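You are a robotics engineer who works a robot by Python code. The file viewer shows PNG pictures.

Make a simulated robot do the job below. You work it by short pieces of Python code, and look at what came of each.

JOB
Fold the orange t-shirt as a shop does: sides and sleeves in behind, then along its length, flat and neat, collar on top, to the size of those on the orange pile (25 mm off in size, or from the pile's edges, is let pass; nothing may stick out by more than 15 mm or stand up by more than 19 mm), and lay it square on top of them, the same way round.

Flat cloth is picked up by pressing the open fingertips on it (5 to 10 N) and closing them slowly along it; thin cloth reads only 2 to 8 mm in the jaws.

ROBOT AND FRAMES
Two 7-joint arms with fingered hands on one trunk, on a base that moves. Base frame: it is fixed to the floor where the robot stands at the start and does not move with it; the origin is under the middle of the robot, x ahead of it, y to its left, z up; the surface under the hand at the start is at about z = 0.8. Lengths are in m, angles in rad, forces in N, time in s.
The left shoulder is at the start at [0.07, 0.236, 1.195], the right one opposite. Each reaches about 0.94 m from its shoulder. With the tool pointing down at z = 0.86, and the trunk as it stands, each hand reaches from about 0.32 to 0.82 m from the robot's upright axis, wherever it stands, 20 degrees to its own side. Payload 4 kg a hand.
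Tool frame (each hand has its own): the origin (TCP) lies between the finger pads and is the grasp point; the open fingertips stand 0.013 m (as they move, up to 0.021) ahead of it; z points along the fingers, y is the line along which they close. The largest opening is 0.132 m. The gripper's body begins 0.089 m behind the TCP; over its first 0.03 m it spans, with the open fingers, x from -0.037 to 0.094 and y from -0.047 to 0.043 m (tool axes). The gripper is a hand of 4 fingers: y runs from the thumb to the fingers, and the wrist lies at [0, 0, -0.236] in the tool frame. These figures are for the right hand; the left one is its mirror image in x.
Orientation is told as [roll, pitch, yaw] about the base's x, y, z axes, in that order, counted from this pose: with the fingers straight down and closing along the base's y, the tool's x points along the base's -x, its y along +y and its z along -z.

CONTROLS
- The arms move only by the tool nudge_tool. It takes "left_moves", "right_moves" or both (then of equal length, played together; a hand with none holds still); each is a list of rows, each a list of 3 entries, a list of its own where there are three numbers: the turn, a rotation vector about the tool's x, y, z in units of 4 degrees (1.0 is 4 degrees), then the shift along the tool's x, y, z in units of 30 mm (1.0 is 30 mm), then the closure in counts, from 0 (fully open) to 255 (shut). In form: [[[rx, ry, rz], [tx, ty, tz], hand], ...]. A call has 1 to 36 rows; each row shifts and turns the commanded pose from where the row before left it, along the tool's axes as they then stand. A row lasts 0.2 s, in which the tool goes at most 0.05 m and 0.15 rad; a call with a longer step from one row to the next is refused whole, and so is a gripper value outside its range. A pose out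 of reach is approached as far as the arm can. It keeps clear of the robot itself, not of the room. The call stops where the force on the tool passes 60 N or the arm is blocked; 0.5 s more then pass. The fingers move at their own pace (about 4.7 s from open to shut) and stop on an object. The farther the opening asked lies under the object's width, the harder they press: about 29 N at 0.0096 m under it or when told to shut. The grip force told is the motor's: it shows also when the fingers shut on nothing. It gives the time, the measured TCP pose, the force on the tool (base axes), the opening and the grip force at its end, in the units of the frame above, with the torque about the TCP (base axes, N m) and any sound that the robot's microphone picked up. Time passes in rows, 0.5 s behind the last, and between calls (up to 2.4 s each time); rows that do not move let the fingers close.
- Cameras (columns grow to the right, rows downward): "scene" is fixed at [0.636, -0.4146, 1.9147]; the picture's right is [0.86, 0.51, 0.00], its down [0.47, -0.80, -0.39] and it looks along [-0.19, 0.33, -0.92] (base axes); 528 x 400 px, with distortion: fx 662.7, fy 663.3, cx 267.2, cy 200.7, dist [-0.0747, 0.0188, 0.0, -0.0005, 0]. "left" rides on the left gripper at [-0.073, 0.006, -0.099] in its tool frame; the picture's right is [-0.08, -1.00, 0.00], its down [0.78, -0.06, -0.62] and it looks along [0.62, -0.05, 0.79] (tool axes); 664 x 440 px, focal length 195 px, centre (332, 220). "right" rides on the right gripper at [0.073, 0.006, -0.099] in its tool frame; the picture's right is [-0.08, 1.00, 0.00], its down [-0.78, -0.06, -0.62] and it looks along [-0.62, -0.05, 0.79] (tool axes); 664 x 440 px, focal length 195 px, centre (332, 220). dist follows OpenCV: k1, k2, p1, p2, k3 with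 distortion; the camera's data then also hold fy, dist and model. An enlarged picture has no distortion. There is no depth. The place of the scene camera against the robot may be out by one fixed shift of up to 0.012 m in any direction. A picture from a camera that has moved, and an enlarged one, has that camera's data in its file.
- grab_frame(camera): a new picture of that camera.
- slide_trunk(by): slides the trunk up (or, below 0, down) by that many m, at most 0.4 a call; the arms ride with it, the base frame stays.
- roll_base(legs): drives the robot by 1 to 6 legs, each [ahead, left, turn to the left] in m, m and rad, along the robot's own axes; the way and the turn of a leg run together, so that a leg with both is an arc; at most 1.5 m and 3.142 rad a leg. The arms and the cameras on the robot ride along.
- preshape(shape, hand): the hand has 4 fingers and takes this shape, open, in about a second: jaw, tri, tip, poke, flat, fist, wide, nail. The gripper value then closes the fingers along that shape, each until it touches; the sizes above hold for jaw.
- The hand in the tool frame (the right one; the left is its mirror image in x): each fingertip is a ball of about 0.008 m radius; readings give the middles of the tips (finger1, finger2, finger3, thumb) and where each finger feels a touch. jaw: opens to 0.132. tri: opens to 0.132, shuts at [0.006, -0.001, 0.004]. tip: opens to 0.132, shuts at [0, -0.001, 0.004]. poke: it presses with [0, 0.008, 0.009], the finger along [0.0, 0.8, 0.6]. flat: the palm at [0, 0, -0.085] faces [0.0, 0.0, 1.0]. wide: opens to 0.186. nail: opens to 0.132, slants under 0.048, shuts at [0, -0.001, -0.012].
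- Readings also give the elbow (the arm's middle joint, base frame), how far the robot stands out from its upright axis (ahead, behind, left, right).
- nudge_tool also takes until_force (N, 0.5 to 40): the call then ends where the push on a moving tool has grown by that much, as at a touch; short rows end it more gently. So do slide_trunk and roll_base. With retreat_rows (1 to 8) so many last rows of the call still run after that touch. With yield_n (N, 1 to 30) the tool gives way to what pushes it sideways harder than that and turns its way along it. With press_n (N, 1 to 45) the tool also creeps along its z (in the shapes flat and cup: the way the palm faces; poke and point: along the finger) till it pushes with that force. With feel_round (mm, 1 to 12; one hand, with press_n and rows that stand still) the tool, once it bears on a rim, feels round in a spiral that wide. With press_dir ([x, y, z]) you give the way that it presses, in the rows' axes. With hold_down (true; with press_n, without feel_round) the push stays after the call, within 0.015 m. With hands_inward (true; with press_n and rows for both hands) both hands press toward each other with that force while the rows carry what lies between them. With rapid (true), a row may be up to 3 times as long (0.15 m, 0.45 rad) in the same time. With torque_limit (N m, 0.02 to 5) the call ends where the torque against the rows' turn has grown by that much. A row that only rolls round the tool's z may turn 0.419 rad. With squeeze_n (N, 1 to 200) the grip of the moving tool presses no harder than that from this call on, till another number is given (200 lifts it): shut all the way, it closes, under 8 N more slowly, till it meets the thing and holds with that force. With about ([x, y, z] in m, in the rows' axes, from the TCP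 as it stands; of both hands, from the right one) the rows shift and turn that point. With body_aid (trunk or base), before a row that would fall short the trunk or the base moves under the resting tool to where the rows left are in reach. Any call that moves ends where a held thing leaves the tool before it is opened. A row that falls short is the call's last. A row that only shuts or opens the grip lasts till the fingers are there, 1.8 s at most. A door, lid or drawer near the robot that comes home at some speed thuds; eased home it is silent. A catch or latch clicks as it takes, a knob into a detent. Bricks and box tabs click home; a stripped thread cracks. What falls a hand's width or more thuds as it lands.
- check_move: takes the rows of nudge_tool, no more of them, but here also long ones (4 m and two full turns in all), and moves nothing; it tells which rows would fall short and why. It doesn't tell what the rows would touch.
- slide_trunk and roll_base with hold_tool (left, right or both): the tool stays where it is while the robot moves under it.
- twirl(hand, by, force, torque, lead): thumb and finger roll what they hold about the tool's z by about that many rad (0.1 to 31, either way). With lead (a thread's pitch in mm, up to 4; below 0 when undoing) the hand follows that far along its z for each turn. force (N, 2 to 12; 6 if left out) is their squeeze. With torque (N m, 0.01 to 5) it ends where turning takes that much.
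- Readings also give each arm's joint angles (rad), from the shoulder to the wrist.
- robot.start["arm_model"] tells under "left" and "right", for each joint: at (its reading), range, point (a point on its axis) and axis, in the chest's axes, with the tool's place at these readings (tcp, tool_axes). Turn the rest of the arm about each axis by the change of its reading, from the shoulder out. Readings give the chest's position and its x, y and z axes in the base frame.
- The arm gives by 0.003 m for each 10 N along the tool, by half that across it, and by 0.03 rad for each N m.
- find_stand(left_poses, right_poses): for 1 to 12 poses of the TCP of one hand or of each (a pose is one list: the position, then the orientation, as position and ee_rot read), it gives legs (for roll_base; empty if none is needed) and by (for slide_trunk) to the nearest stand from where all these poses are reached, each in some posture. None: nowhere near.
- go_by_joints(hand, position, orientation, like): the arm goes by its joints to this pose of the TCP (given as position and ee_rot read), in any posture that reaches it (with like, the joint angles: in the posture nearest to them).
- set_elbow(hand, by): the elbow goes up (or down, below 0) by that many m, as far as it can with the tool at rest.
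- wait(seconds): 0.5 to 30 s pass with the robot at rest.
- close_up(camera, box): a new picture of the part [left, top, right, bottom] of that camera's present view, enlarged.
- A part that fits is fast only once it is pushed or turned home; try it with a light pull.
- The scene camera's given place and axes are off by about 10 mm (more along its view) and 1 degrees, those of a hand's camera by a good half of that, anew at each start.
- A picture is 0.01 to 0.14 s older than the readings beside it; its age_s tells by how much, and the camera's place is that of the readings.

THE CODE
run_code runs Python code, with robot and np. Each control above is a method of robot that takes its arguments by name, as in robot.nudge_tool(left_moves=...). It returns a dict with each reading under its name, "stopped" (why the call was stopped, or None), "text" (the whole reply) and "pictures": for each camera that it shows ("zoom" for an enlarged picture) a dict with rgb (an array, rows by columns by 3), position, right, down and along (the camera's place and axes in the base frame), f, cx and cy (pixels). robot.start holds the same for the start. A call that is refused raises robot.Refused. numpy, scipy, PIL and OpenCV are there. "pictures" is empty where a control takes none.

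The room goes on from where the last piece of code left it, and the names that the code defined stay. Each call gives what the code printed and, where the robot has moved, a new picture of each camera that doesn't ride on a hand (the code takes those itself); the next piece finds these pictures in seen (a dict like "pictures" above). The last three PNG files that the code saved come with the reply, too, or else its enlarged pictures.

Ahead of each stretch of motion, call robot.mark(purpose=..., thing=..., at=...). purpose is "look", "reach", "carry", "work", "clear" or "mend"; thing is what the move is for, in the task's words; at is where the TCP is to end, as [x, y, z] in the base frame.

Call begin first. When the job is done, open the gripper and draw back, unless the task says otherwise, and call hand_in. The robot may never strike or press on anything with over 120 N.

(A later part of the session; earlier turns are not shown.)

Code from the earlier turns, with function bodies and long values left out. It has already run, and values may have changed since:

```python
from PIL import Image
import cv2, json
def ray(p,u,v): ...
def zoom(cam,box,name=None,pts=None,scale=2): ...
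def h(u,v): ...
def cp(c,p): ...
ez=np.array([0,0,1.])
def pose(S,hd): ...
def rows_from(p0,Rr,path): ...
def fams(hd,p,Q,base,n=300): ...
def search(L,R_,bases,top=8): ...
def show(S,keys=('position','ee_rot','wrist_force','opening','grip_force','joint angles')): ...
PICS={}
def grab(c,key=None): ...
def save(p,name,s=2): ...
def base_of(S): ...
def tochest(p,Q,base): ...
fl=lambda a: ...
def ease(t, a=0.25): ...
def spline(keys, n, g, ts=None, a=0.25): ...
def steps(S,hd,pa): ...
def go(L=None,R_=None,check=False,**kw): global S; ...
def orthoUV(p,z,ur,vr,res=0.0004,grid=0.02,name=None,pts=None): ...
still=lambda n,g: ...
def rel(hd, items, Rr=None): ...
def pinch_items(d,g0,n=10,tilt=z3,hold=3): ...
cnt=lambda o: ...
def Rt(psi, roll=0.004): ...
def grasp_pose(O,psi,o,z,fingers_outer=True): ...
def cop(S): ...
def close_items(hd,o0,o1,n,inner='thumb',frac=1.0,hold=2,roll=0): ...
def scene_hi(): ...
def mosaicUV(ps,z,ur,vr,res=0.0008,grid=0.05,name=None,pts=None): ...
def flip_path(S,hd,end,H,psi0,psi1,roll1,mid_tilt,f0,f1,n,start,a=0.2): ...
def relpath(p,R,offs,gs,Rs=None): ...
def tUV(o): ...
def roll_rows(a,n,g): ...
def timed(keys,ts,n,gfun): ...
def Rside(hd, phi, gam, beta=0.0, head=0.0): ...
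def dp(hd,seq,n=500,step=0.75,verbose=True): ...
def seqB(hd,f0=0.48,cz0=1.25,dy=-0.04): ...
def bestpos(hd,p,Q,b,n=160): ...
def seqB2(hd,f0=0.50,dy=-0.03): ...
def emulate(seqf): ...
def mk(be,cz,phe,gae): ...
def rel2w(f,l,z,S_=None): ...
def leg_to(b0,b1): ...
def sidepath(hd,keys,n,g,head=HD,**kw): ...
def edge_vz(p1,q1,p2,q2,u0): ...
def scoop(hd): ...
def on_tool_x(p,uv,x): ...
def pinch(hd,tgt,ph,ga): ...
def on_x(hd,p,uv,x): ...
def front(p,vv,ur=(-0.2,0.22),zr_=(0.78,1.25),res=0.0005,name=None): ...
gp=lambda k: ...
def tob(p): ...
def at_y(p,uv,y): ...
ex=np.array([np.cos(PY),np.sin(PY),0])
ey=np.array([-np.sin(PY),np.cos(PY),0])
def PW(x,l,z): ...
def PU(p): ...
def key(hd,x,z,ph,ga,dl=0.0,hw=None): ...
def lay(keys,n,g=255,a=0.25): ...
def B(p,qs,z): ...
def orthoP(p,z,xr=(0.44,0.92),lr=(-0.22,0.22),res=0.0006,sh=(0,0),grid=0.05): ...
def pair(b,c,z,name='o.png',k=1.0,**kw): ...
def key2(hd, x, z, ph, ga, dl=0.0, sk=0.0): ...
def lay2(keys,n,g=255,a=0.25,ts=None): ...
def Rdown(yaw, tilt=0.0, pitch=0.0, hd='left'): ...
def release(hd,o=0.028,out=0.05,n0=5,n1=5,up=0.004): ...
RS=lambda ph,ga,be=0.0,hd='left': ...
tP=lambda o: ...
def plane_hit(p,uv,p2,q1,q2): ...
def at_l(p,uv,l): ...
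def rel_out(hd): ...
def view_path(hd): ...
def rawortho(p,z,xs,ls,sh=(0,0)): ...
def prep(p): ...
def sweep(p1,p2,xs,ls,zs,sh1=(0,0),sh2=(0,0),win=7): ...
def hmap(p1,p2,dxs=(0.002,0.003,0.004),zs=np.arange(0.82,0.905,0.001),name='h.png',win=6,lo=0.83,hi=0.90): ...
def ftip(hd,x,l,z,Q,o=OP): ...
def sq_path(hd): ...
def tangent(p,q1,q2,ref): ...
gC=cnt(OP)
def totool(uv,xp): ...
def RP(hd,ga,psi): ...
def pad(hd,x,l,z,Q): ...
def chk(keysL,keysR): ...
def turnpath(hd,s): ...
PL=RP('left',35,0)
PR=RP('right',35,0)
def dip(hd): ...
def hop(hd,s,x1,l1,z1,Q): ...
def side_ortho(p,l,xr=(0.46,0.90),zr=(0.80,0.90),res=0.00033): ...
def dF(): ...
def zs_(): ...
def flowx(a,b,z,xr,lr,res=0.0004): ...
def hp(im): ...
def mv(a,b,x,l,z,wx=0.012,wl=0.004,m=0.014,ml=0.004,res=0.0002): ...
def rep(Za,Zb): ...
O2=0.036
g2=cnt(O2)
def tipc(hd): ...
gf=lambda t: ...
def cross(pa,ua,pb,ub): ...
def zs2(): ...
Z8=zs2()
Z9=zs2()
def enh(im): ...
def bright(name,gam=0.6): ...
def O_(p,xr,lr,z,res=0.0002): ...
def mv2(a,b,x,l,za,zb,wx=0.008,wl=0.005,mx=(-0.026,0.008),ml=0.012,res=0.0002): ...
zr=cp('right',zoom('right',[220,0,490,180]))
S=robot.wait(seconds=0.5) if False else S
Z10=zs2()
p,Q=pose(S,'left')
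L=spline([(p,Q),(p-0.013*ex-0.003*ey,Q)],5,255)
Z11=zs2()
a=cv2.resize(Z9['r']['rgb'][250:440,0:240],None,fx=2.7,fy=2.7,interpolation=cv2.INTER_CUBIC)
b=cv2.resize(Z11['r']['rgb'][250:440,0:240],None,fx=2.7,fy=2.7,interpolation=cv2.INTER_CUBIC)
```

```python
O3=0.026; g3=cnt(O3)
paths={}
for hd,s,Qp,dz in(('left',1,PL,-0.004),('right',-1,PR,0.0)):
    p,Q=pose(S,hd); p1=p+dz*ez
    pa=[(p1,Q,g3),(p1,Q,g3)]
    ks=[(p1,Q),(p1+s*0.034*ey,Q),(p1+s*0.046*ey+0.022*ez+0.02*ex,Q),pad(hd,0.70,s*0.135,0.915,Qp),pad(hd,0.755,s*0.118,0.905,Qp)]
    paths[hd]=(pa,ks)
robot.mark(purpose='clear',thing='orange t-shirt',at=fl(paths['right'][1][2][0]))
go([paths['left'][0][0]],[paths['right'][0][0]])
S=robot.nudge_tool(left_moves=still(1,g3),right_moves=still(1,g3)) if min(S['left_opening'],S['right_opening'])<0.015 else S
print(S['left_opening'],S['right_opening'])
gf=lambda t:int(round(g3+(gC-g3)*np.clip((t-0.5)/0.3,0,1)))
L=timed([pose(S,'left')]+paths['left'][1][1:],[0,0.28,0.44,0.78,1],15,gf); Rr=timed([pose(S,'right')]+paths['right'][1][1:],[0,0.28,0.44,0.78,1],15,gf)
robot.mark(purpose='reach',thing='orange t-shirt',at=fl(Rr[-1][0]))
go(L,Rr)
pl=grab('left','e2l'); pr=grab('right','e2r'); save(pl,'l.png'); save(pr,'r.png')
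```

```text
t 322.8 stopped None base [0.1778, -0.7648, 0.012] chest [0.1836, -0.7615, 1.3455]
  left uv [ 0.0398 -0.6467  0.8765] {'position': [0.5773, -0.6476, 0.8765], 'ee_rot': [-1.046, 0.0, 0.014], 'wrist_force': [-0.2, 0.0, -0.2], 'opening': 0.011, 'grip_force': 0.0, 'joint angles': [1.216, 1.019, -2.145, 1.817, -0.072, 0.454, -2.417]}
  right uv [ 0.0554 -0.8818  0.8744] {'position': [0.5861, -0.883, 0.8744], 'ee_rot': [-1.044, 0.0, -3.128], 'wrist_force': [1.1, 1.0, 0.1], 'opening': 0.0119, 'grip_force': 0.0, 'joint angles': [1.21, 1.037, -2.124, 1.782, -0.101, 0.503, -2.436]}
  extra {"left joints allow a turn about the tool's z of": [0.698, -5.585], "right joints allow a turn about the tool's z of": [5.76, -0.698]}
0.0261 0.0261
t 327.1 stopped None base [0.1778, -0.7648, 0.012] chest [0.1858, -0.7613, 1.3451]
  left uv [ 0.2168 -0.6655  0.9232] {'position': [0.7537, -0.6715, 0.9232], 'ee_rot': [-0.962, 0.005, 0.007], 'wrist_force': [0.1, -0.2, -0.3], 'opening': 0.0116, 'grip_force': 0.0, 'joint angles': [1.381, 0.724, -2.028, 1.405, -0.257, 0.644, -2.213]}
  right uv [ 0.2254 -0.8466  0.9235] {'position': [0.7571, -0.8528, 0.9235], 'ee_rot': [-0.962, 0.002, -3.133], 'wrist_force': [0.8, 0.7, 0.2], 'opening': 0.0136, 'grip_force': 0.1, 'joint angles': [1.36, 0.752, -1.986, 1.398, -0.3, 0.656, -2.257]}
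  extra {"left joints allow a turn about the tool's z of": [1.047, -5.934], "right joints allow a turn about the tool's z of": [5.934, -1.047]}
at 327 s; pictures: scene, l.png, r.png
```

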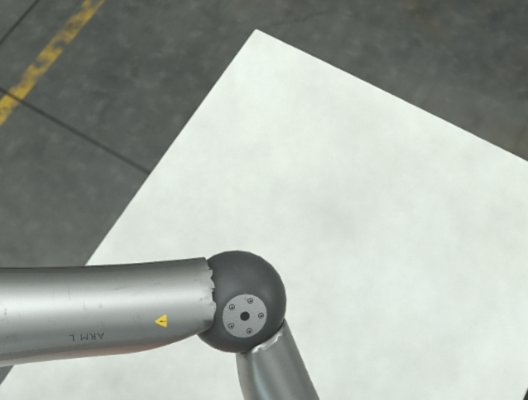

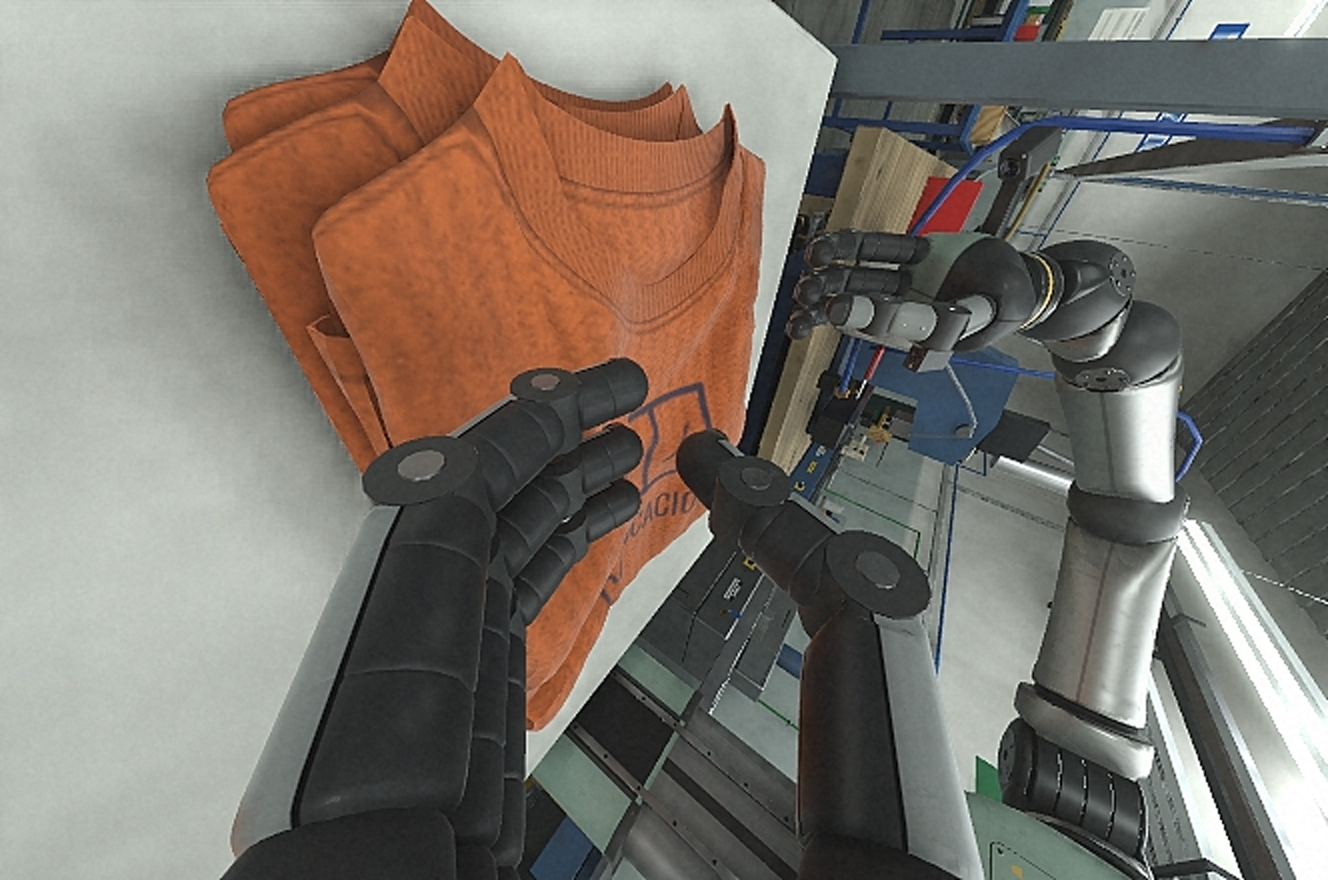

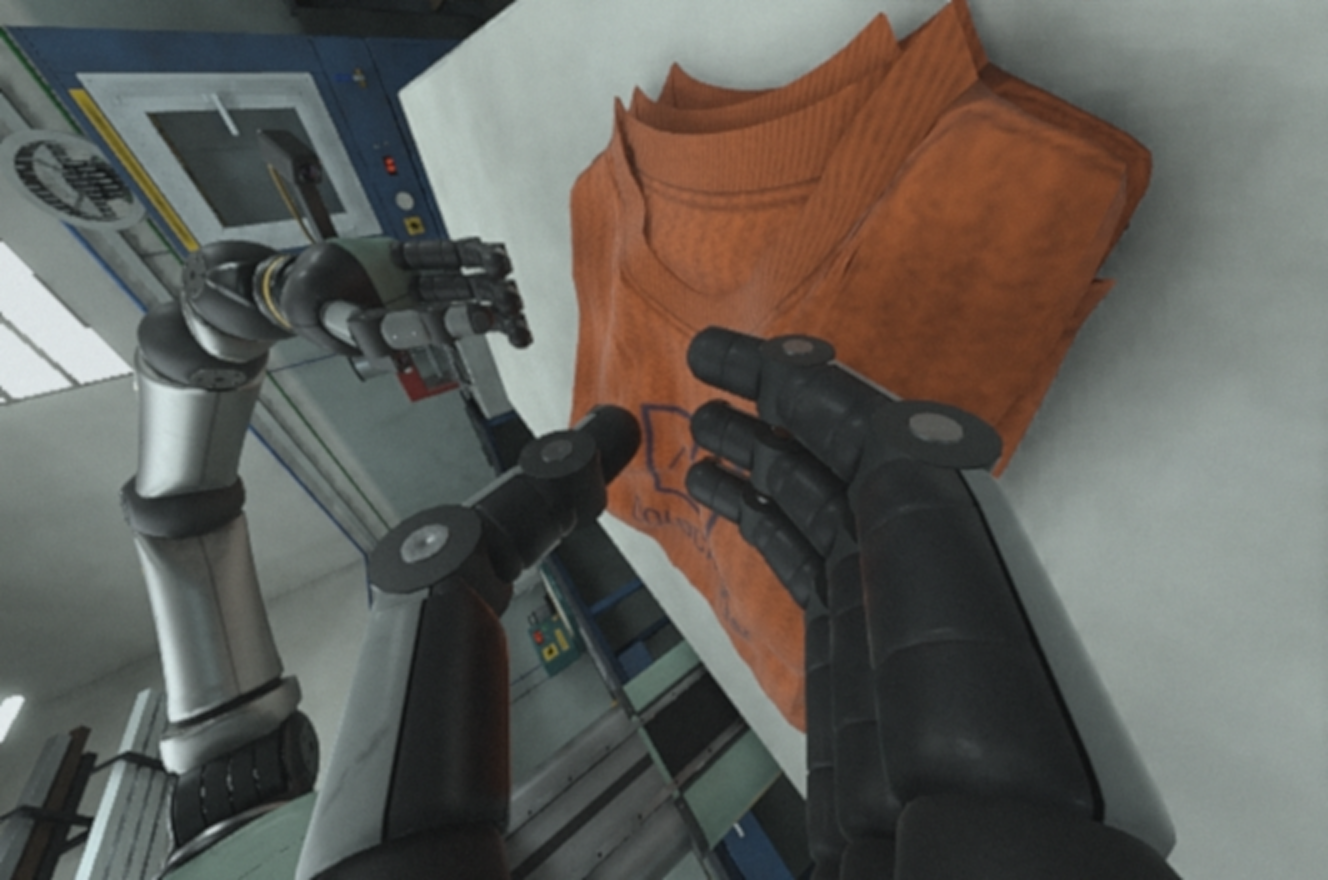

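```python
print('my L tip',tP([(pl,h(508,53)),(pr,h(617,97))]))
print('my R tip',tP([(pl,h(728,103)),(pr,h(960,-3))]))
print('pile top L tip',tP([(pl,h(418,-3)),(pr,h(637,87))]))
print('pile top R tip',at_l(pl,h(683,85),-0.08),'low R',tP([(pl,h(668,82)),(pr,h(882,13))]))
print('L shoulder',tP([(pl,h(316,225)),(pr,h(573,185))]),'R shoulder',tP([(pl,h(764,163)),(pr,h(1124,170))]))
print('hem L',B(pl,[(308,326)],0.835),'hem R',B(pr,[(1113,282)],0.835),'pile sh R',B(pr,[(1151,160)],0.822),'pile sh L',B(pl,[(208,180)],0.82),'pile hem L',B(pl,[(222,232)],0.815))
pair(pl,pr,0.835,k=0,xr=(0.62,0.90),res=0.00065)
```

```text
my L tip (array([0.845 , 0.0633, 0.8394]), [array([0.8, 9.8]), array([-1. , -5.5])])
my R tip (array([ 0.8478, -0.0938,  0.8296]), [array([-0.3,  1.2]), array([ 0.8, -3.4])])
pile top L tip (array([0.8518, 0.0759, 0.8197]), [array([ 3.2, 18. ]), array([-1.7, -8.6])])
pile top R tip [ 0.8548 -0.08    0.8073] low R (array([ 0.8521, -0.0603,  0.8104]), [array([-0.4,  2.7]), array([ 0.7, -5. ])])
L shoulder (array([0.806 , 0.1282, 0.8434]), [array([ 6.3, 12.3]), array([-0.2, -4.8])]) R shoulder (array([ 0.8174, -0.142 ,  0.8381]), [array([-0.3,  3.4]), array([  6.6, -11.6])])
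hem L [(0.787, 0.138)] hem R [(0.792, -0.15)] pile sh R [(0.814, -0.142)] pile sh L [(0.818, 0.139)] pile hem L [(0.807, 0.14)]
at 327 s; pictures: o.png
```

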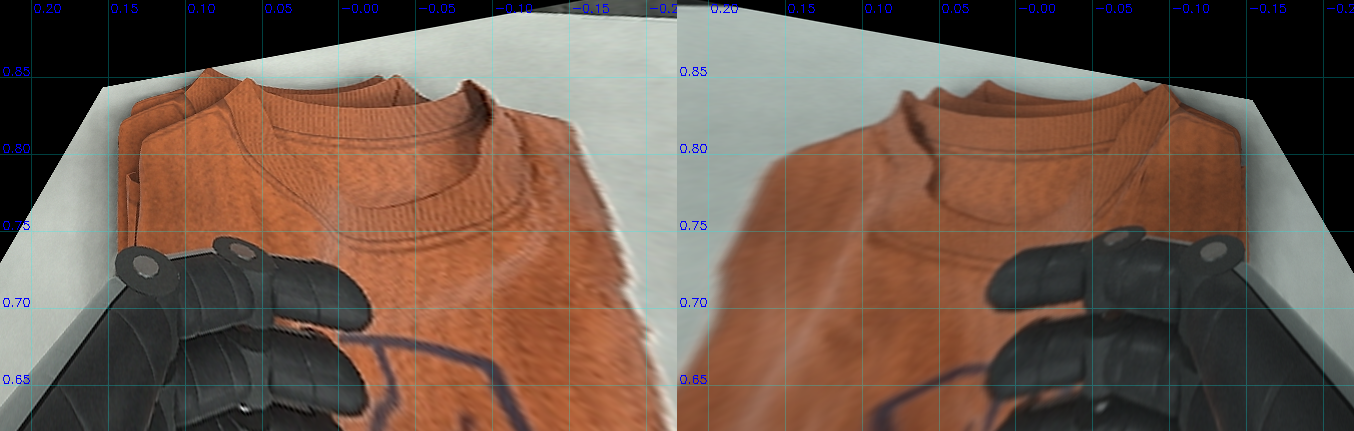

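```python
a=gp('d4l'); b=gp('d4r')
for z in(0.828,0.835,0.842):
    print(z,'d1',B(gp('d1l'),[(355,385)],z),B(gp('d1r'),[(1058,380)],z),'d4',B(a,[(245,198)],z),B(b,[(1165,160)],z),'now',B(pl,[(308,326)],z),B(pr,[(1113,282)],z))
print('pile hem L d4',B(a,[(150,122)],0.815),'sh',B(a,[(130,55)],0.82),B(b,[(1185,45)],0.822))
kw=dict(zr=(0.82,0.90),xr=(0.44,0.88))
Image.fromarray(np.vstack([side_ortho(pl,-0.125,**kw),side_ortho(pr,0.125,**kw)])).save('o.png')
zl=cp('left',zoom('left',[240,200,400,380],'l.png')); zr=cp('right',zoom('right',[280,200,440,380],'r.png'))
```

```text
0.828 d1 [(0.792, 0.131)] [(0.792, -0.149)] d4 [(0.796, 0.134)] [(0.795, -0.15)] now [(0.784, 0.136)] [(0.79, -0.149)]
0.835 d1 [(0.795, 0.133)] [(0.795, -0.15)] d4 [(0.797, 0.135)] [(0.795, -0.151)] now [(0.787, 0.138)] [(0.792, -0.15)]
0.842 d1 [(0.799, 0.135)] [(0.799, -0.151)] d4 [(0.798, 0.137)] [(0.796, -0.152)] now [(0.789, 0.139)] [(0.794, -0.151)]
pile hem L d4 [(0.809, 0.14)] sh [(0.819, 0.138)] [(0.813, -0.142)]
at 327 s; pictures: o.png, l.png, r.png
```

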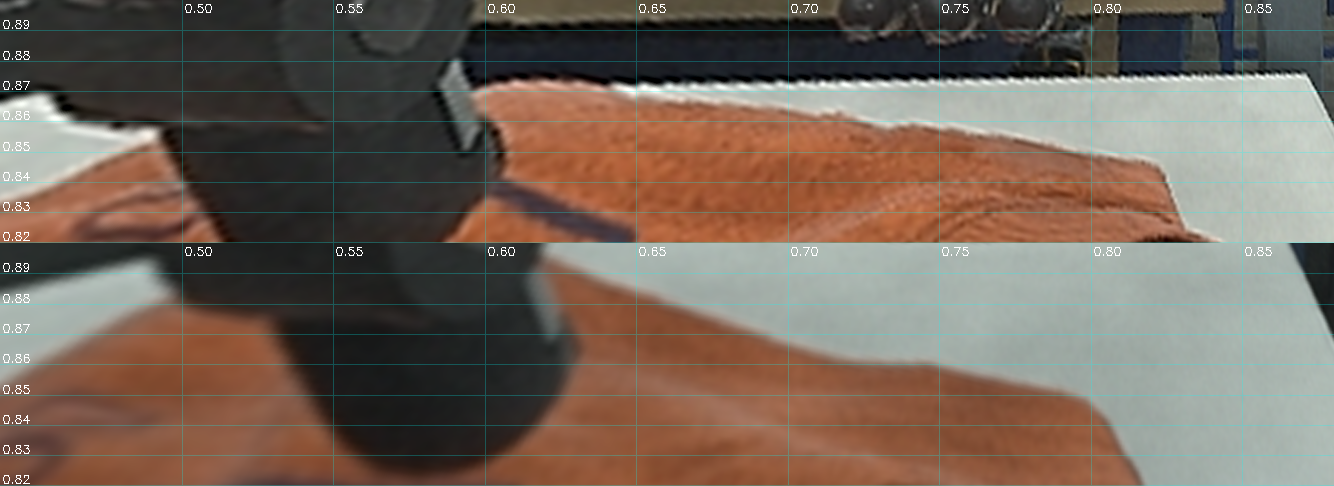

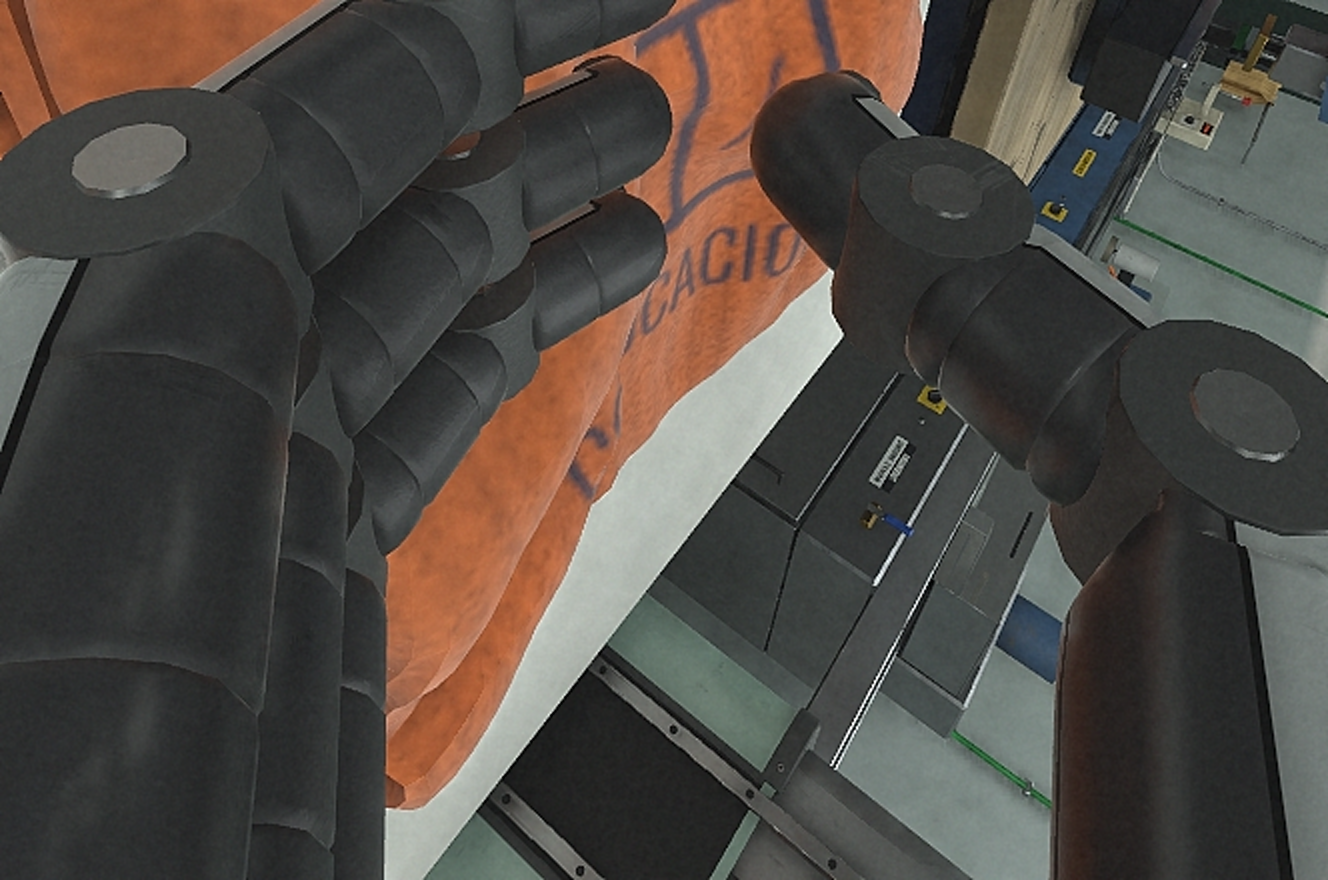

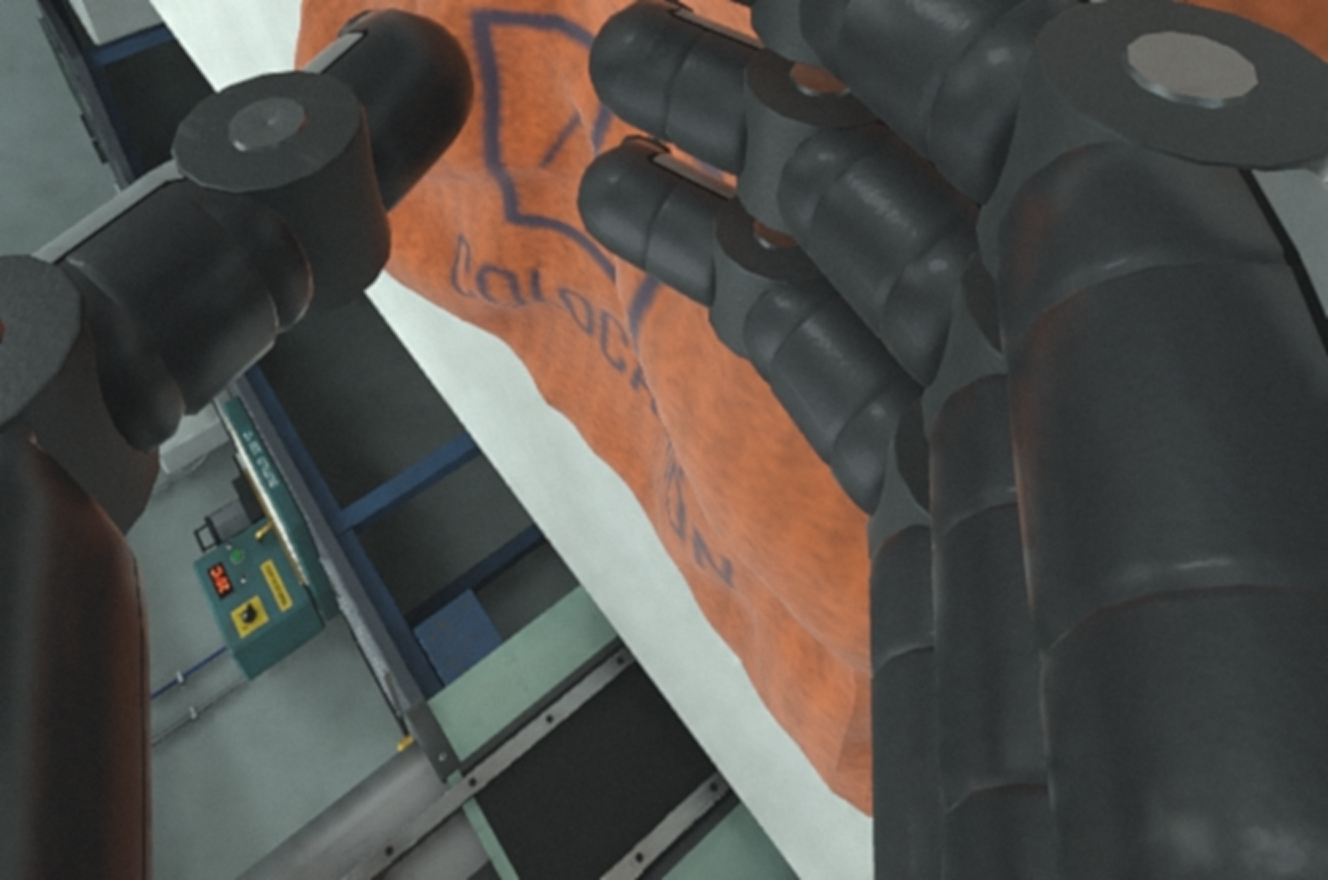

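```python
HL=RP('left',38,0); HR=RP('right',38,0)
kl=[pose(S,'left'),ftip('left',0.765,0.150,0.885,HL,0.024),ftip('left',0.770,0.160,0.838,HL,O2)]
kr=[pose(S,'right'),ftip('right',0.767,-0.156,0.885,HR,0.024),ftip('right',0.774,-0.168,0.832,HR,O2)]
gf=lambda t:int(round(gC+(g2-gC)*np.clip(t/0.6,0,1)))
L=timed(kl,[0,0.5,1],9,gf); Rr=timed(kr,[0,0.5,1],9,gf)
t=robot.check_move(left_moves=rows_from(*pose(S,'left'),L),right_moves=rows_from(*pose(S,'right'),Rr))['text']; print(t[:200])
if t.startswith('every'):
    robot.mark(purpose='reach',thing='orange t-shirt',at=fl(Rr[-1][0]))
    go(L,Rr); print(tipc('left'),tipc('right'))
    pl=grab('left','e3l'); pr=grab('right','e3r')
    zl=cp('left',zoom('left',[200,90,400,280],'l.png')); bright('l.png',0.7); zr=cp('right',zoom('right',[280,80,480,270],'r.png')); bright('r.png',0.7)
    PICS['e3zl']=zl; PICS['e3zr']=zr
```

```text
every row is in reach
left fingertips at the last pose, as now bent (base frame): [[0.791, -0.609, 0.848], [0.768, -0.609, 0.848], [0.745, -0.61, 0.848], [0.768, -0.625, 0.871]]
right fingertips at th
t 329.4 stopped None base [0.1778, -0.7648, 0.012] chest [0.1855, -0.7615, 1.3452]
  left uv [ 0.2292 -0.6077  0.8618] {'position': [0.7678, -0.6141, 0.8618], 'ee_rot': [-0.913, -0.002, 0.014], 'wrist_force': [-0.1, -0.1, -0.4], 'opening': 0.0354, 'grip_force': 0.0, 'joint angles': [1.295, 0.679, -2.077, 1.173, -0.225, 0.761, -2.299]}
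  right uv [ 0.2458 -0.911   0.8556] {'position': [0.7756, -0.9177, 0.8556], 'ee_rot': [-0.909, -0.002, -3.128], 'wrist_force': [1.0, 1.2, 0.4], 'opening': 0.0362, 'grip_force': 0.0, 'joint angles': [1.272, 0.677, -2.053, 1.098, -0.272, 0.822, -2.356]}
  extra {"left joints allow a turn about the tool's z of": [1.047, -6.283], "right joints allow a turn about the tool's z of": [6.283, -1.047]}
[[0.7931 0.1595 0.8378]
 [0.7691 0.1597 0.8382]
 [0.747  0.1594 0.8382]
 [0.7699 0.1285 0.8808]] [[ 0.796  -0.1683  0.832 ]
 [ 0.7729 -0.1679  0.8322]
 [ 0.7502 -0.1682  0.833 ]
 [ 0.7732 -0.1359  0.8763]]
at 329 s; pictures: scene, l.png, r.png
```

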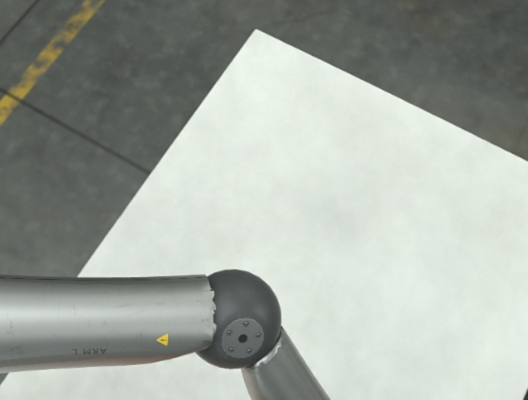

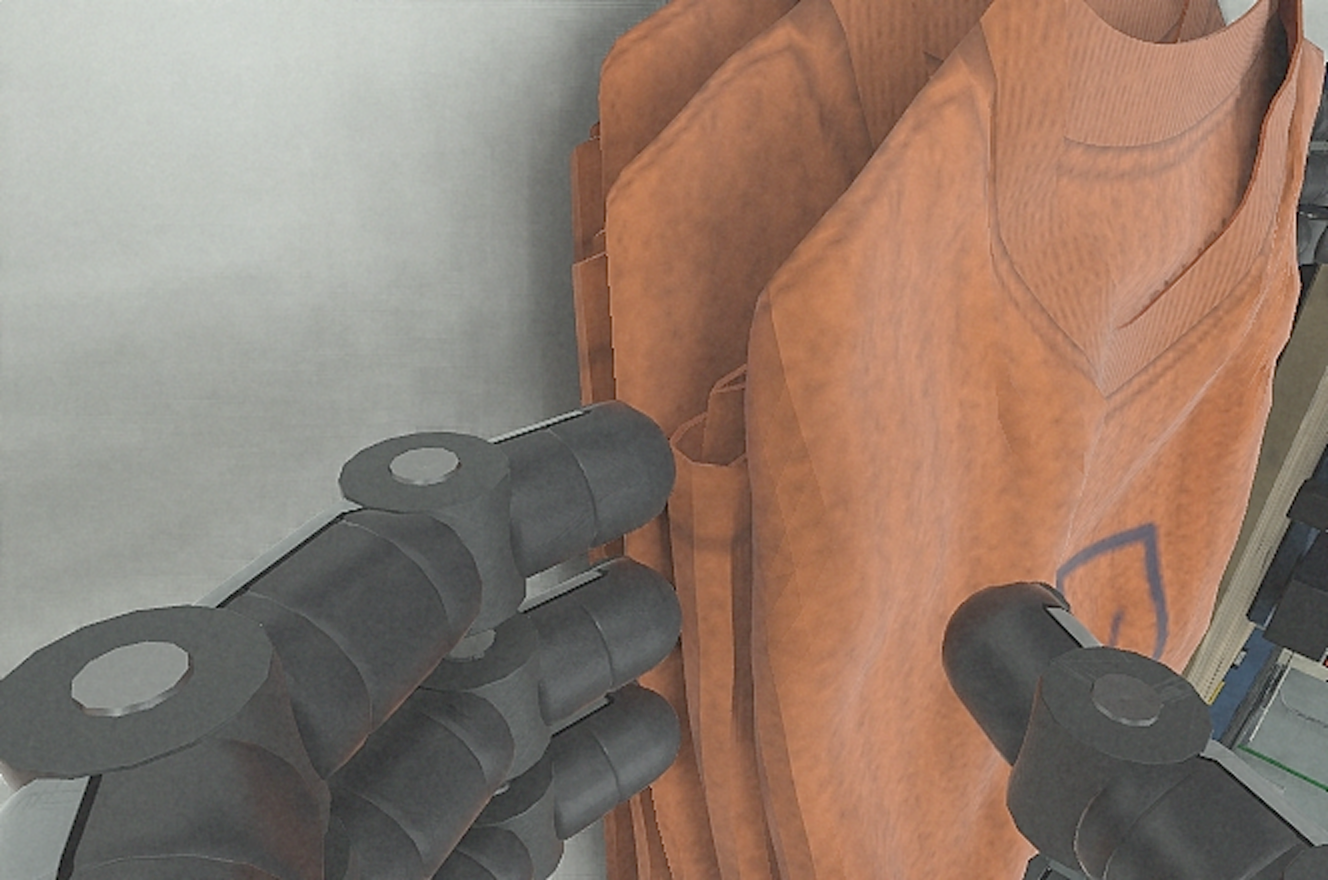

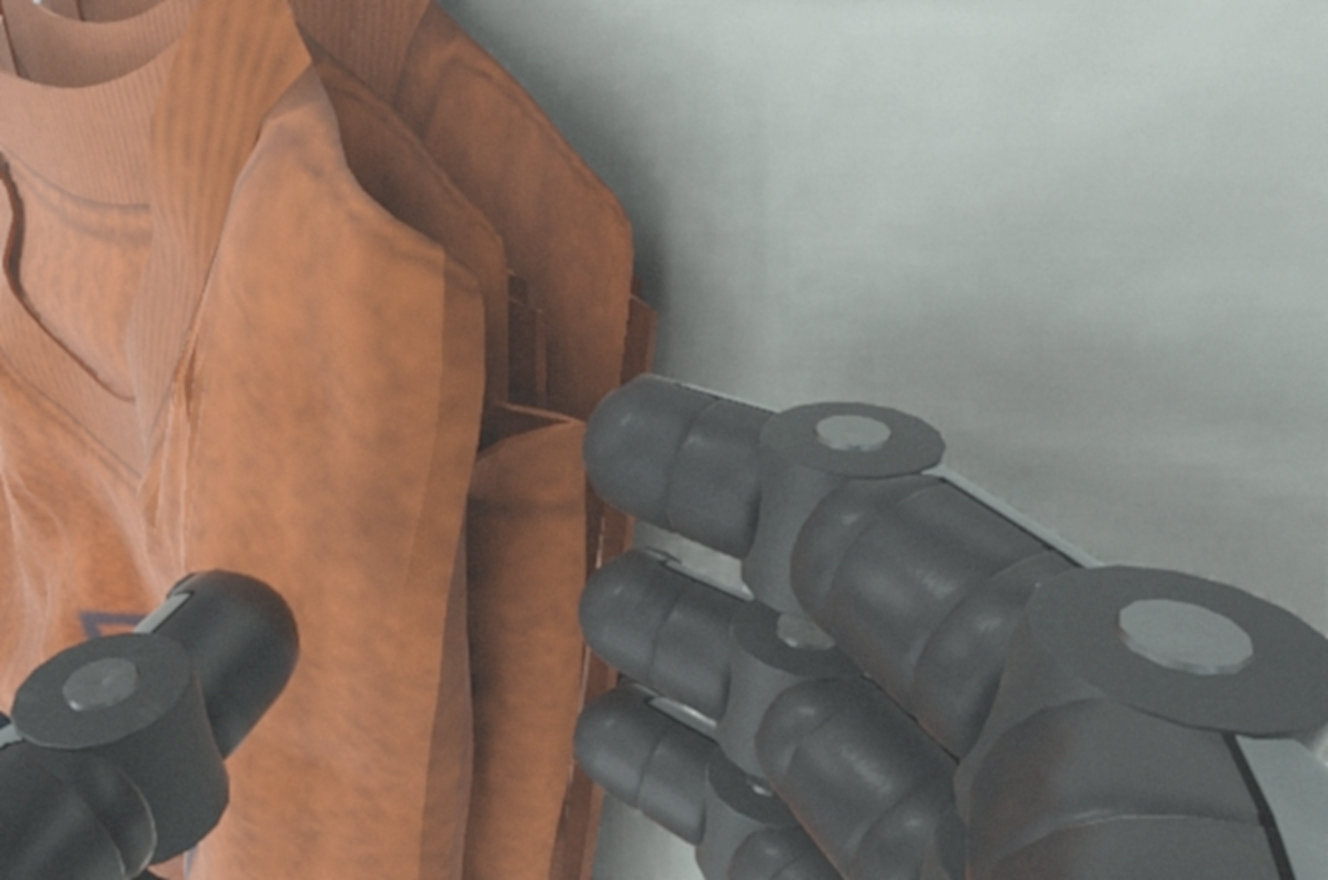

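```python
a=gp('e2l'); b=gp('e2r')
print('hem L',tP([(a,h(308,326)),(zl,h(672,443))]))
print('pile top sh L',tP([(a,h(208,180)),(zl,h(608,193))]))
print('pile top hem L',tP([(a,h(222,232)),(zl,h(574,264))]))
print('my sh L',tP([(a,h(314,232)),(zl,h(757,300))]))
print('hem R',tP([(b,h(1113,282)),(zr,h(586,423))]))
print('pile low sh R',tP([(b,h(1151,165)),(zr,h(632,235))]))
print('my sh R',tP([(b,h(1126,180)),(zr,h(483,290))]))
print('pile top sh R',at_l(zr,h(503,240),-0.13),at_l(zr,h(503,240),-0.125),'its hem',at_l(zr,h(543,310),-0.13))
print('edges at x .77 L: D',cross(a,(300,385),zl,(640,690)),'mine',cross(a,(345,405),zl,(682,640)),'top',cross(a,(365,375),zl,(752,620)))
print('edges R: mine',cross(b,(1060,365),zr,(583,600)))
```

```text
hem L (array([0.7824, 0.1354, 0.8239]), [array([-0. ,  0.6]), array([ 0.2, -1.2])])
pile top sh L (array([0.8173, 0.1381, 0.8165]), [array([0.3, 1.5]), array([ 0.3, -2.5])])
pile top hem L (array([0.8059, 0.1394, 0.8096]), [array([-0.1, -0.5]), array([-0.1,  0.8])])
my sh L (array([0.8065, 0.1273, 0.8335]), [array([0.2, 3.7]), array([ 1.4, -6.7])])
hem R (array([ 0.7892, -0.1481,  0.8235]), [array([ 0.1, -0.8]), array([0.2, 1.4])])
pile low sh R (array([ 0.8105, -0.1405,  0.8081]), [array([-0.3,  2. ]), array([-0.5, -3.3])])
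my sh R (array([ 0.811 , -0.1431,  0.8369]), [array([-0.3,  2.1]), array([-0.7, -3.3])])
pile top sh R [ 0.8105 -0.13    0.8222] [ 0.8087 -0.125   0.818 ] its hem [ 0.7989 -0.13    0.8149]
edges at x .77 L: D (array([0.766 , 0.1439, 0.8225]), 0.735) mine (array([0.7568, 0.1368, 0.8262]), 0.745) top (array([0.7696, 0.1308, 0.837 ]), 0.752)
edges R: mine (array([ 0.7654, -0.148 ,  0.8233]), 0.759)
at 329 s; pictures: none, as the robot has not moved
```

```python
SL=RP('left',65,0); O4=0.026; g4=cnt(O4)
kl=[pose(S,'left'),ftip('left',0.770,0.151,0.845,SL,O4),ftip('left',0.770,0.1485,0.8245,SL,O4)]
kr=[pose(S,'right'),ftip('right',0.775,-0.163,0.8145,HR,O2),ftip('right',0.775,-0.149,0.8135,HR,O2)]
L=timed(kl,[0,0.58,1],9,lambda t:int(round(g2+(g4-g2)*min(1,t/0.4)))); Rr=timed(kr,[0,0.58,1],9,lambda t:g2)
t=robot.check_move(left_moves=rows_from(*pose(S,'left'),L),right_moves=rows_from(*pose(S,'right'),Rr))['text']; print(t[:300])
if t.startswith('every'):
    robot.mark(purpose='reach',thing='orange t-shirt',at=fl(Rr[-1][0]))
    go(L,Rr); print(tipc('left'),tipc('right'))
    zl=cp('left',zoom('left',[210,110,410,300],'l.png')); bright('l.png',0.7); zr=cp('right',zoom('right',[280,90,480,280],'r.png')); bright('r.png',0.7)
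    PICS['e4zl']=zl; PICS['e4zr']=zr
```

```text
every row is in reach
left fingertips at the last pose, as now bent (base frame): [[0.792, -0.608, 0.822], [0.769, -0.608, 0.822], [0.746, -0.609, 0.822], [0.769, -0.656, 0.845]]
right fingertips at the last pose, as now bent (base frame): [[0.8, -0.911, 0.814], [0.777, -0.911, 0.814], [0.754, -0.91
t 331.6 stopped None base [0.1778, -0.7648, 0.012] chest [0.1854, -0.7616, 1.3448]
  left uv [ 0.2304 -0.6241  0.8383] {'position': [0.7685, -0.6305, 0.8383], 'ee_rot': [-0.429, -0.002, 0.013], 'wrist_force': [-0.4, 0.1, 0.3], 'opening': 0.0258, 'grip_force': 0.1, 'joint angles': [1.484, 0.494, -2.194, 1.307, -0.557, 0.347, -2.196]}
  right uv [ 0.2465 -0.8924  0.8366] {'position': [0.7769, -0.8991, 0.8366], 'ee_rot': [-0.908, -0.002, -3.129], 'wrist_force': [1.3, 0.6, 0.4], 'opening': 0.0362, 'grip_force': 0.0, 'joint angles': [1.229, 0.621, -2.04, 1.045, -0.251, 0.808, -2.347]}
  extra {"left joints allow a turn about the tool's z of": [1.047, -5.934], "right joints allow a turn about the tool's z of": [6.283, -1.222]}
[[0.7926 0.1478 0.8246]
 [0.7701 0.148  0.8247]
 [0.747  0.1482 0.8244]
 [0.7704 0.1083 0.8439]] [[ 0.7976 -0.1498  0.813 ]
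 [ 0.7745 -0.1494  0.8132]
 [ 0.7518 -0.1496  0.814 ]
 [ 0.7748 -0.1173  0.8572]]
at 334 s; pictures: scene, l.png, r.png
```

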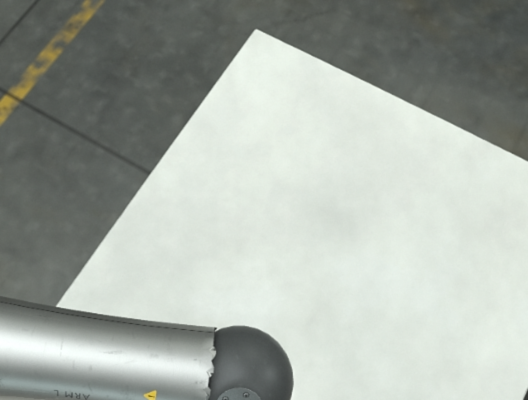

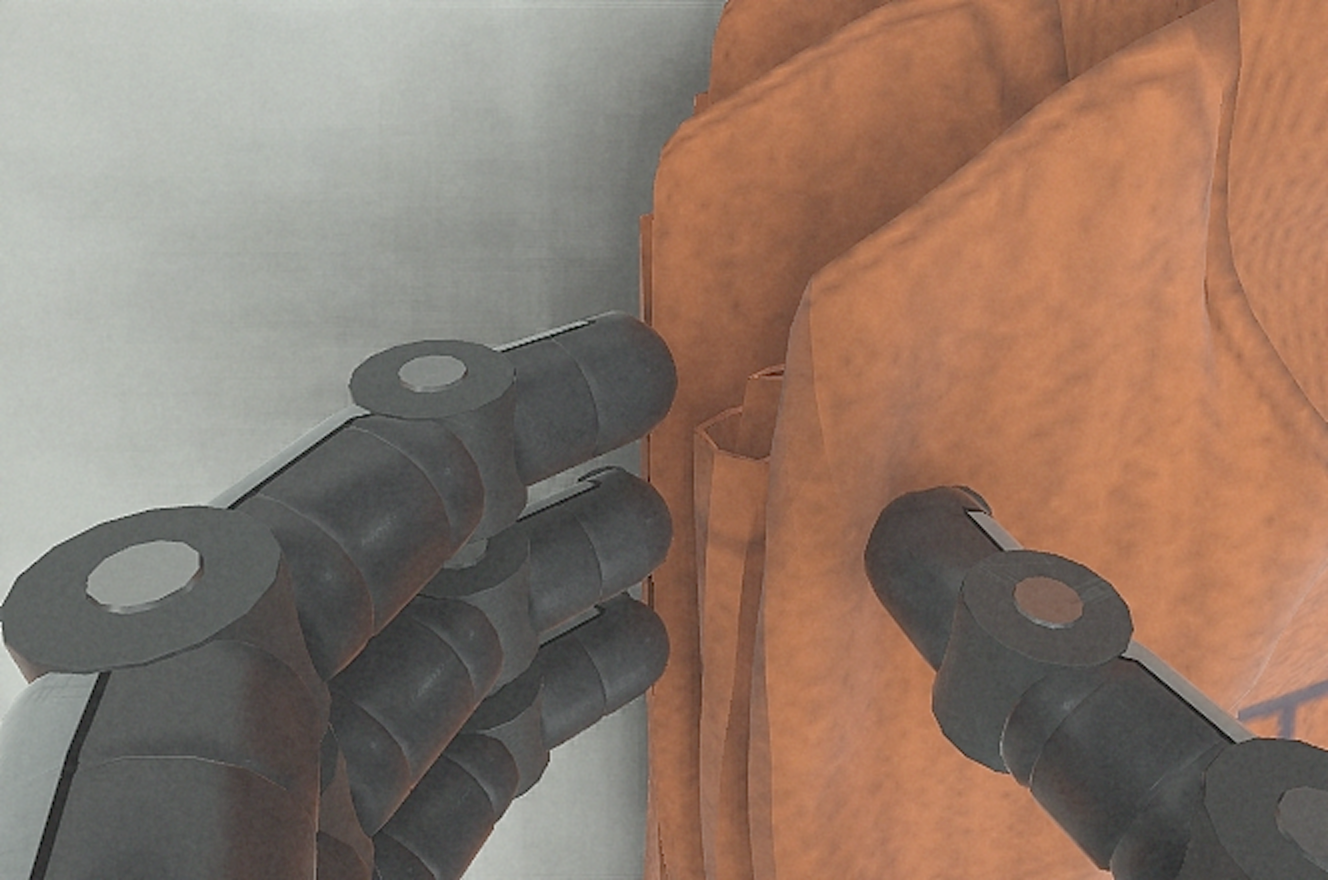

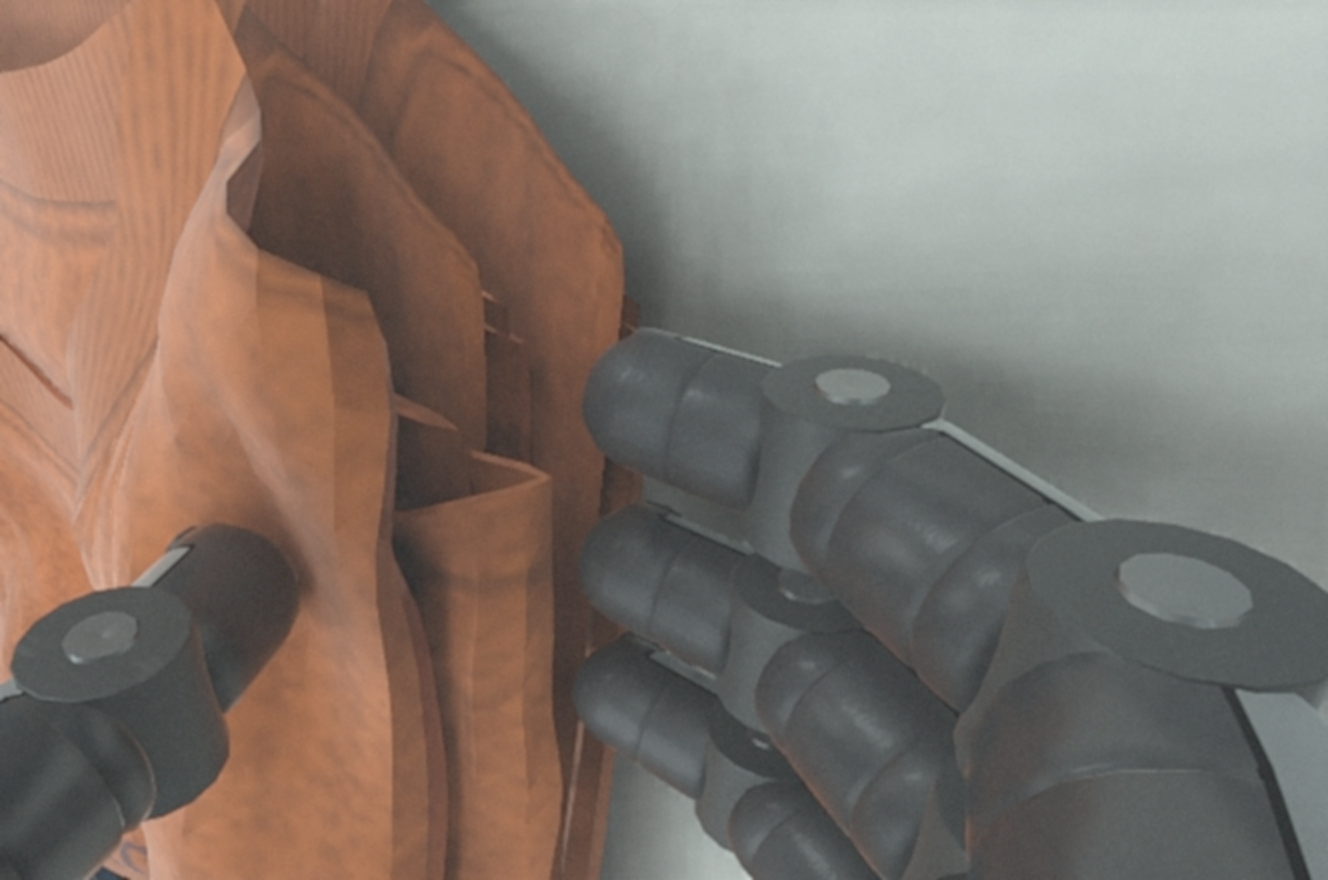

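```python
def at_x(p,uv,x):
    d=ray(p,*h(*uv)); t=(x-PU(p['position'])[0])/(d@ex); return np.round(PU(p['position']+t*d),4)
print('R cam',PU(zr['position']),'L cam',PU(zl['position']))
for u in((550,478),(472,455),(400,512),(457,428)): print('R',u,at_x(zr,u,0.789))
print('R top',at_x(zr,(385,350),0.809),'pile top sh',at_x(zr,(478,268),0.8105),'low sh',at_x(zr,(620,245),0.8105))
for u in((697,432),(718,455),(767,460),(745,410),(750,378)): print('L',u,at_x(zl,u,0.7824))
print('L top',at_x(zl,(808,288),0.8065),'pile',at_x(zl,(660,160),0.8173))
print(tP([(PICS['e3zl'],h(672,443)),(zl,h(697,432))]),tP([(PICS['e3zl'],h(716,385)),(zl,h(750,378))]),tP([(PICS['e3zr'],h(586,423)),(zr,h(550,478))]))
```

```text
R cam [ 0.8485 -0.2125  0.8886] L cam [0.8497 0.1735 0.9189]
R (550, 478) [ 0.789  -0.1424  0.8233]
R (472, 455) [ 0.789  -0.1312  0.8266]
R (400, 512) [ 0.789  -0.1353  0.8411]
R (457, 428) [ 0.789  -0.1241  0.8235]
R top [ 0.809  -0.135   0.8401] pile top sh [ 0.8105 -0.1271  0.8206] low sh [ 0.8105 -0.1346  0.8043]
L (697, 432) [0.7824 0.1357 0.8238]
L (718, 455) [0.7824 0.1351 0.8297]
L (767, 460) [0.7824 0.1294 0.8328]
L (745, 410) [0.7824 0.1273 0.8206]
L (750, 378) [0.7824 0.1231 0.8127]
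L top [0.8065 0.1266 0.834 ] pile [0.8173 0.1395 0.82  ]
(array([0.7825, 0.1359, 0.8243]), [array([-0.2, -0.6]), array([0.1, 0.7])]) (array([0.7916, 0.1303, 0.828 ]), [array([-0.5, -1.3]), array([0.2, 1.6])]) (array([ 0.7888, -0.1444,  0.8226]), [array([-6.8, -2.3]), array([7.9, 2.7])])
at 334 s; pictures: none, as the robot has not moved
```

```python
pL,QL_=pose(S,'left'); pR,QR_=pose(S,'right')
L=[(pL-0.0015*ez,QL_,255),(pL-0.003*ez,QL_,255)]+[(pL-0.003*ez,QL_,255)]*6
Rr=[(pR+0.001*ez,QR_,255),(pR+0.002*ey+0.001*ez,QR_,255),(pR+0.004*ey+0.001*ez,QR_,255)]+[(pR+0.004*ey+0.001*ez,QR_,255)]*5
robot.mark(purpose='work',thing='orange t-shirt',at=fl(Rr[-1][0]))
go(L,Rr,squeeze_n=8); print(tipc('left'),tipc('right'))
zl=cp('left',zoom('left',[230,130,400,290],'l.png')); bright('l.png',0.7); zr=cp('right',zoom('right',[270,110,440,270],'r.png')); bright('r.png',0.7)
PICS['e5zl']=zl; PICS['e5zr']=zr
```

```text
t 337.0 stopped None base [0.1778, -0.7648, 0.012] chest [0.1854, -0.7616, 1.3447]
  left uv [ 0.2306 -0.6232  0.835 ] {'position': [0.7687, -0.6296, 0.835], 'ee_rot': [-0.429, -0.002, 0.013], 'wrist_force': [-0.2, 0.2, 1.8], 'opening': 0.0, 'grip_force': 8.2, 'joint angles': [1.475, 0.492, -2.196, 1.299, -0.553, 0.349, -2.199]}
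  right uv [ 0.2459 -0.8884  0.8379] {'position': [0.7764, -0.8951, 0.8379], 'ee_rot': [-0.908, 0.0, -3.129], 'wrist_force': [1.1, 0.5, 0.6], 'opening': 0.0, 'grip_force': 8.1, 'joint angles': [1.23, 0.621, -2.039, 1.056, -0.253, 0.799, -2.344]}
  extra {'left_mean force': [-0.23, 0.24, 1.52], 'right_mean force': [1.03, 0.56, 0.59], "left joints allow a turn about the tool's z of": [1.047, -5.934], "right joints allow a turn about the tool's z of": [6.283, -1.047]}
[[0.7938 0.1312 0.8284]
 [0.771  0.1338 0.8265]
 [0.7472 0.1358 0.8274]
 [0.7705 0.1168 0.8368]] [[ 0.7973 -0.1312  0.8309]
 [ 0.7749 -0.1328  0.8264]
 [ 0.751  -0.1314  0.8295]
 [ 0.7748 -0.1201  0.8469]]
at 338 s; pictures: scene, l.png, r.png
```

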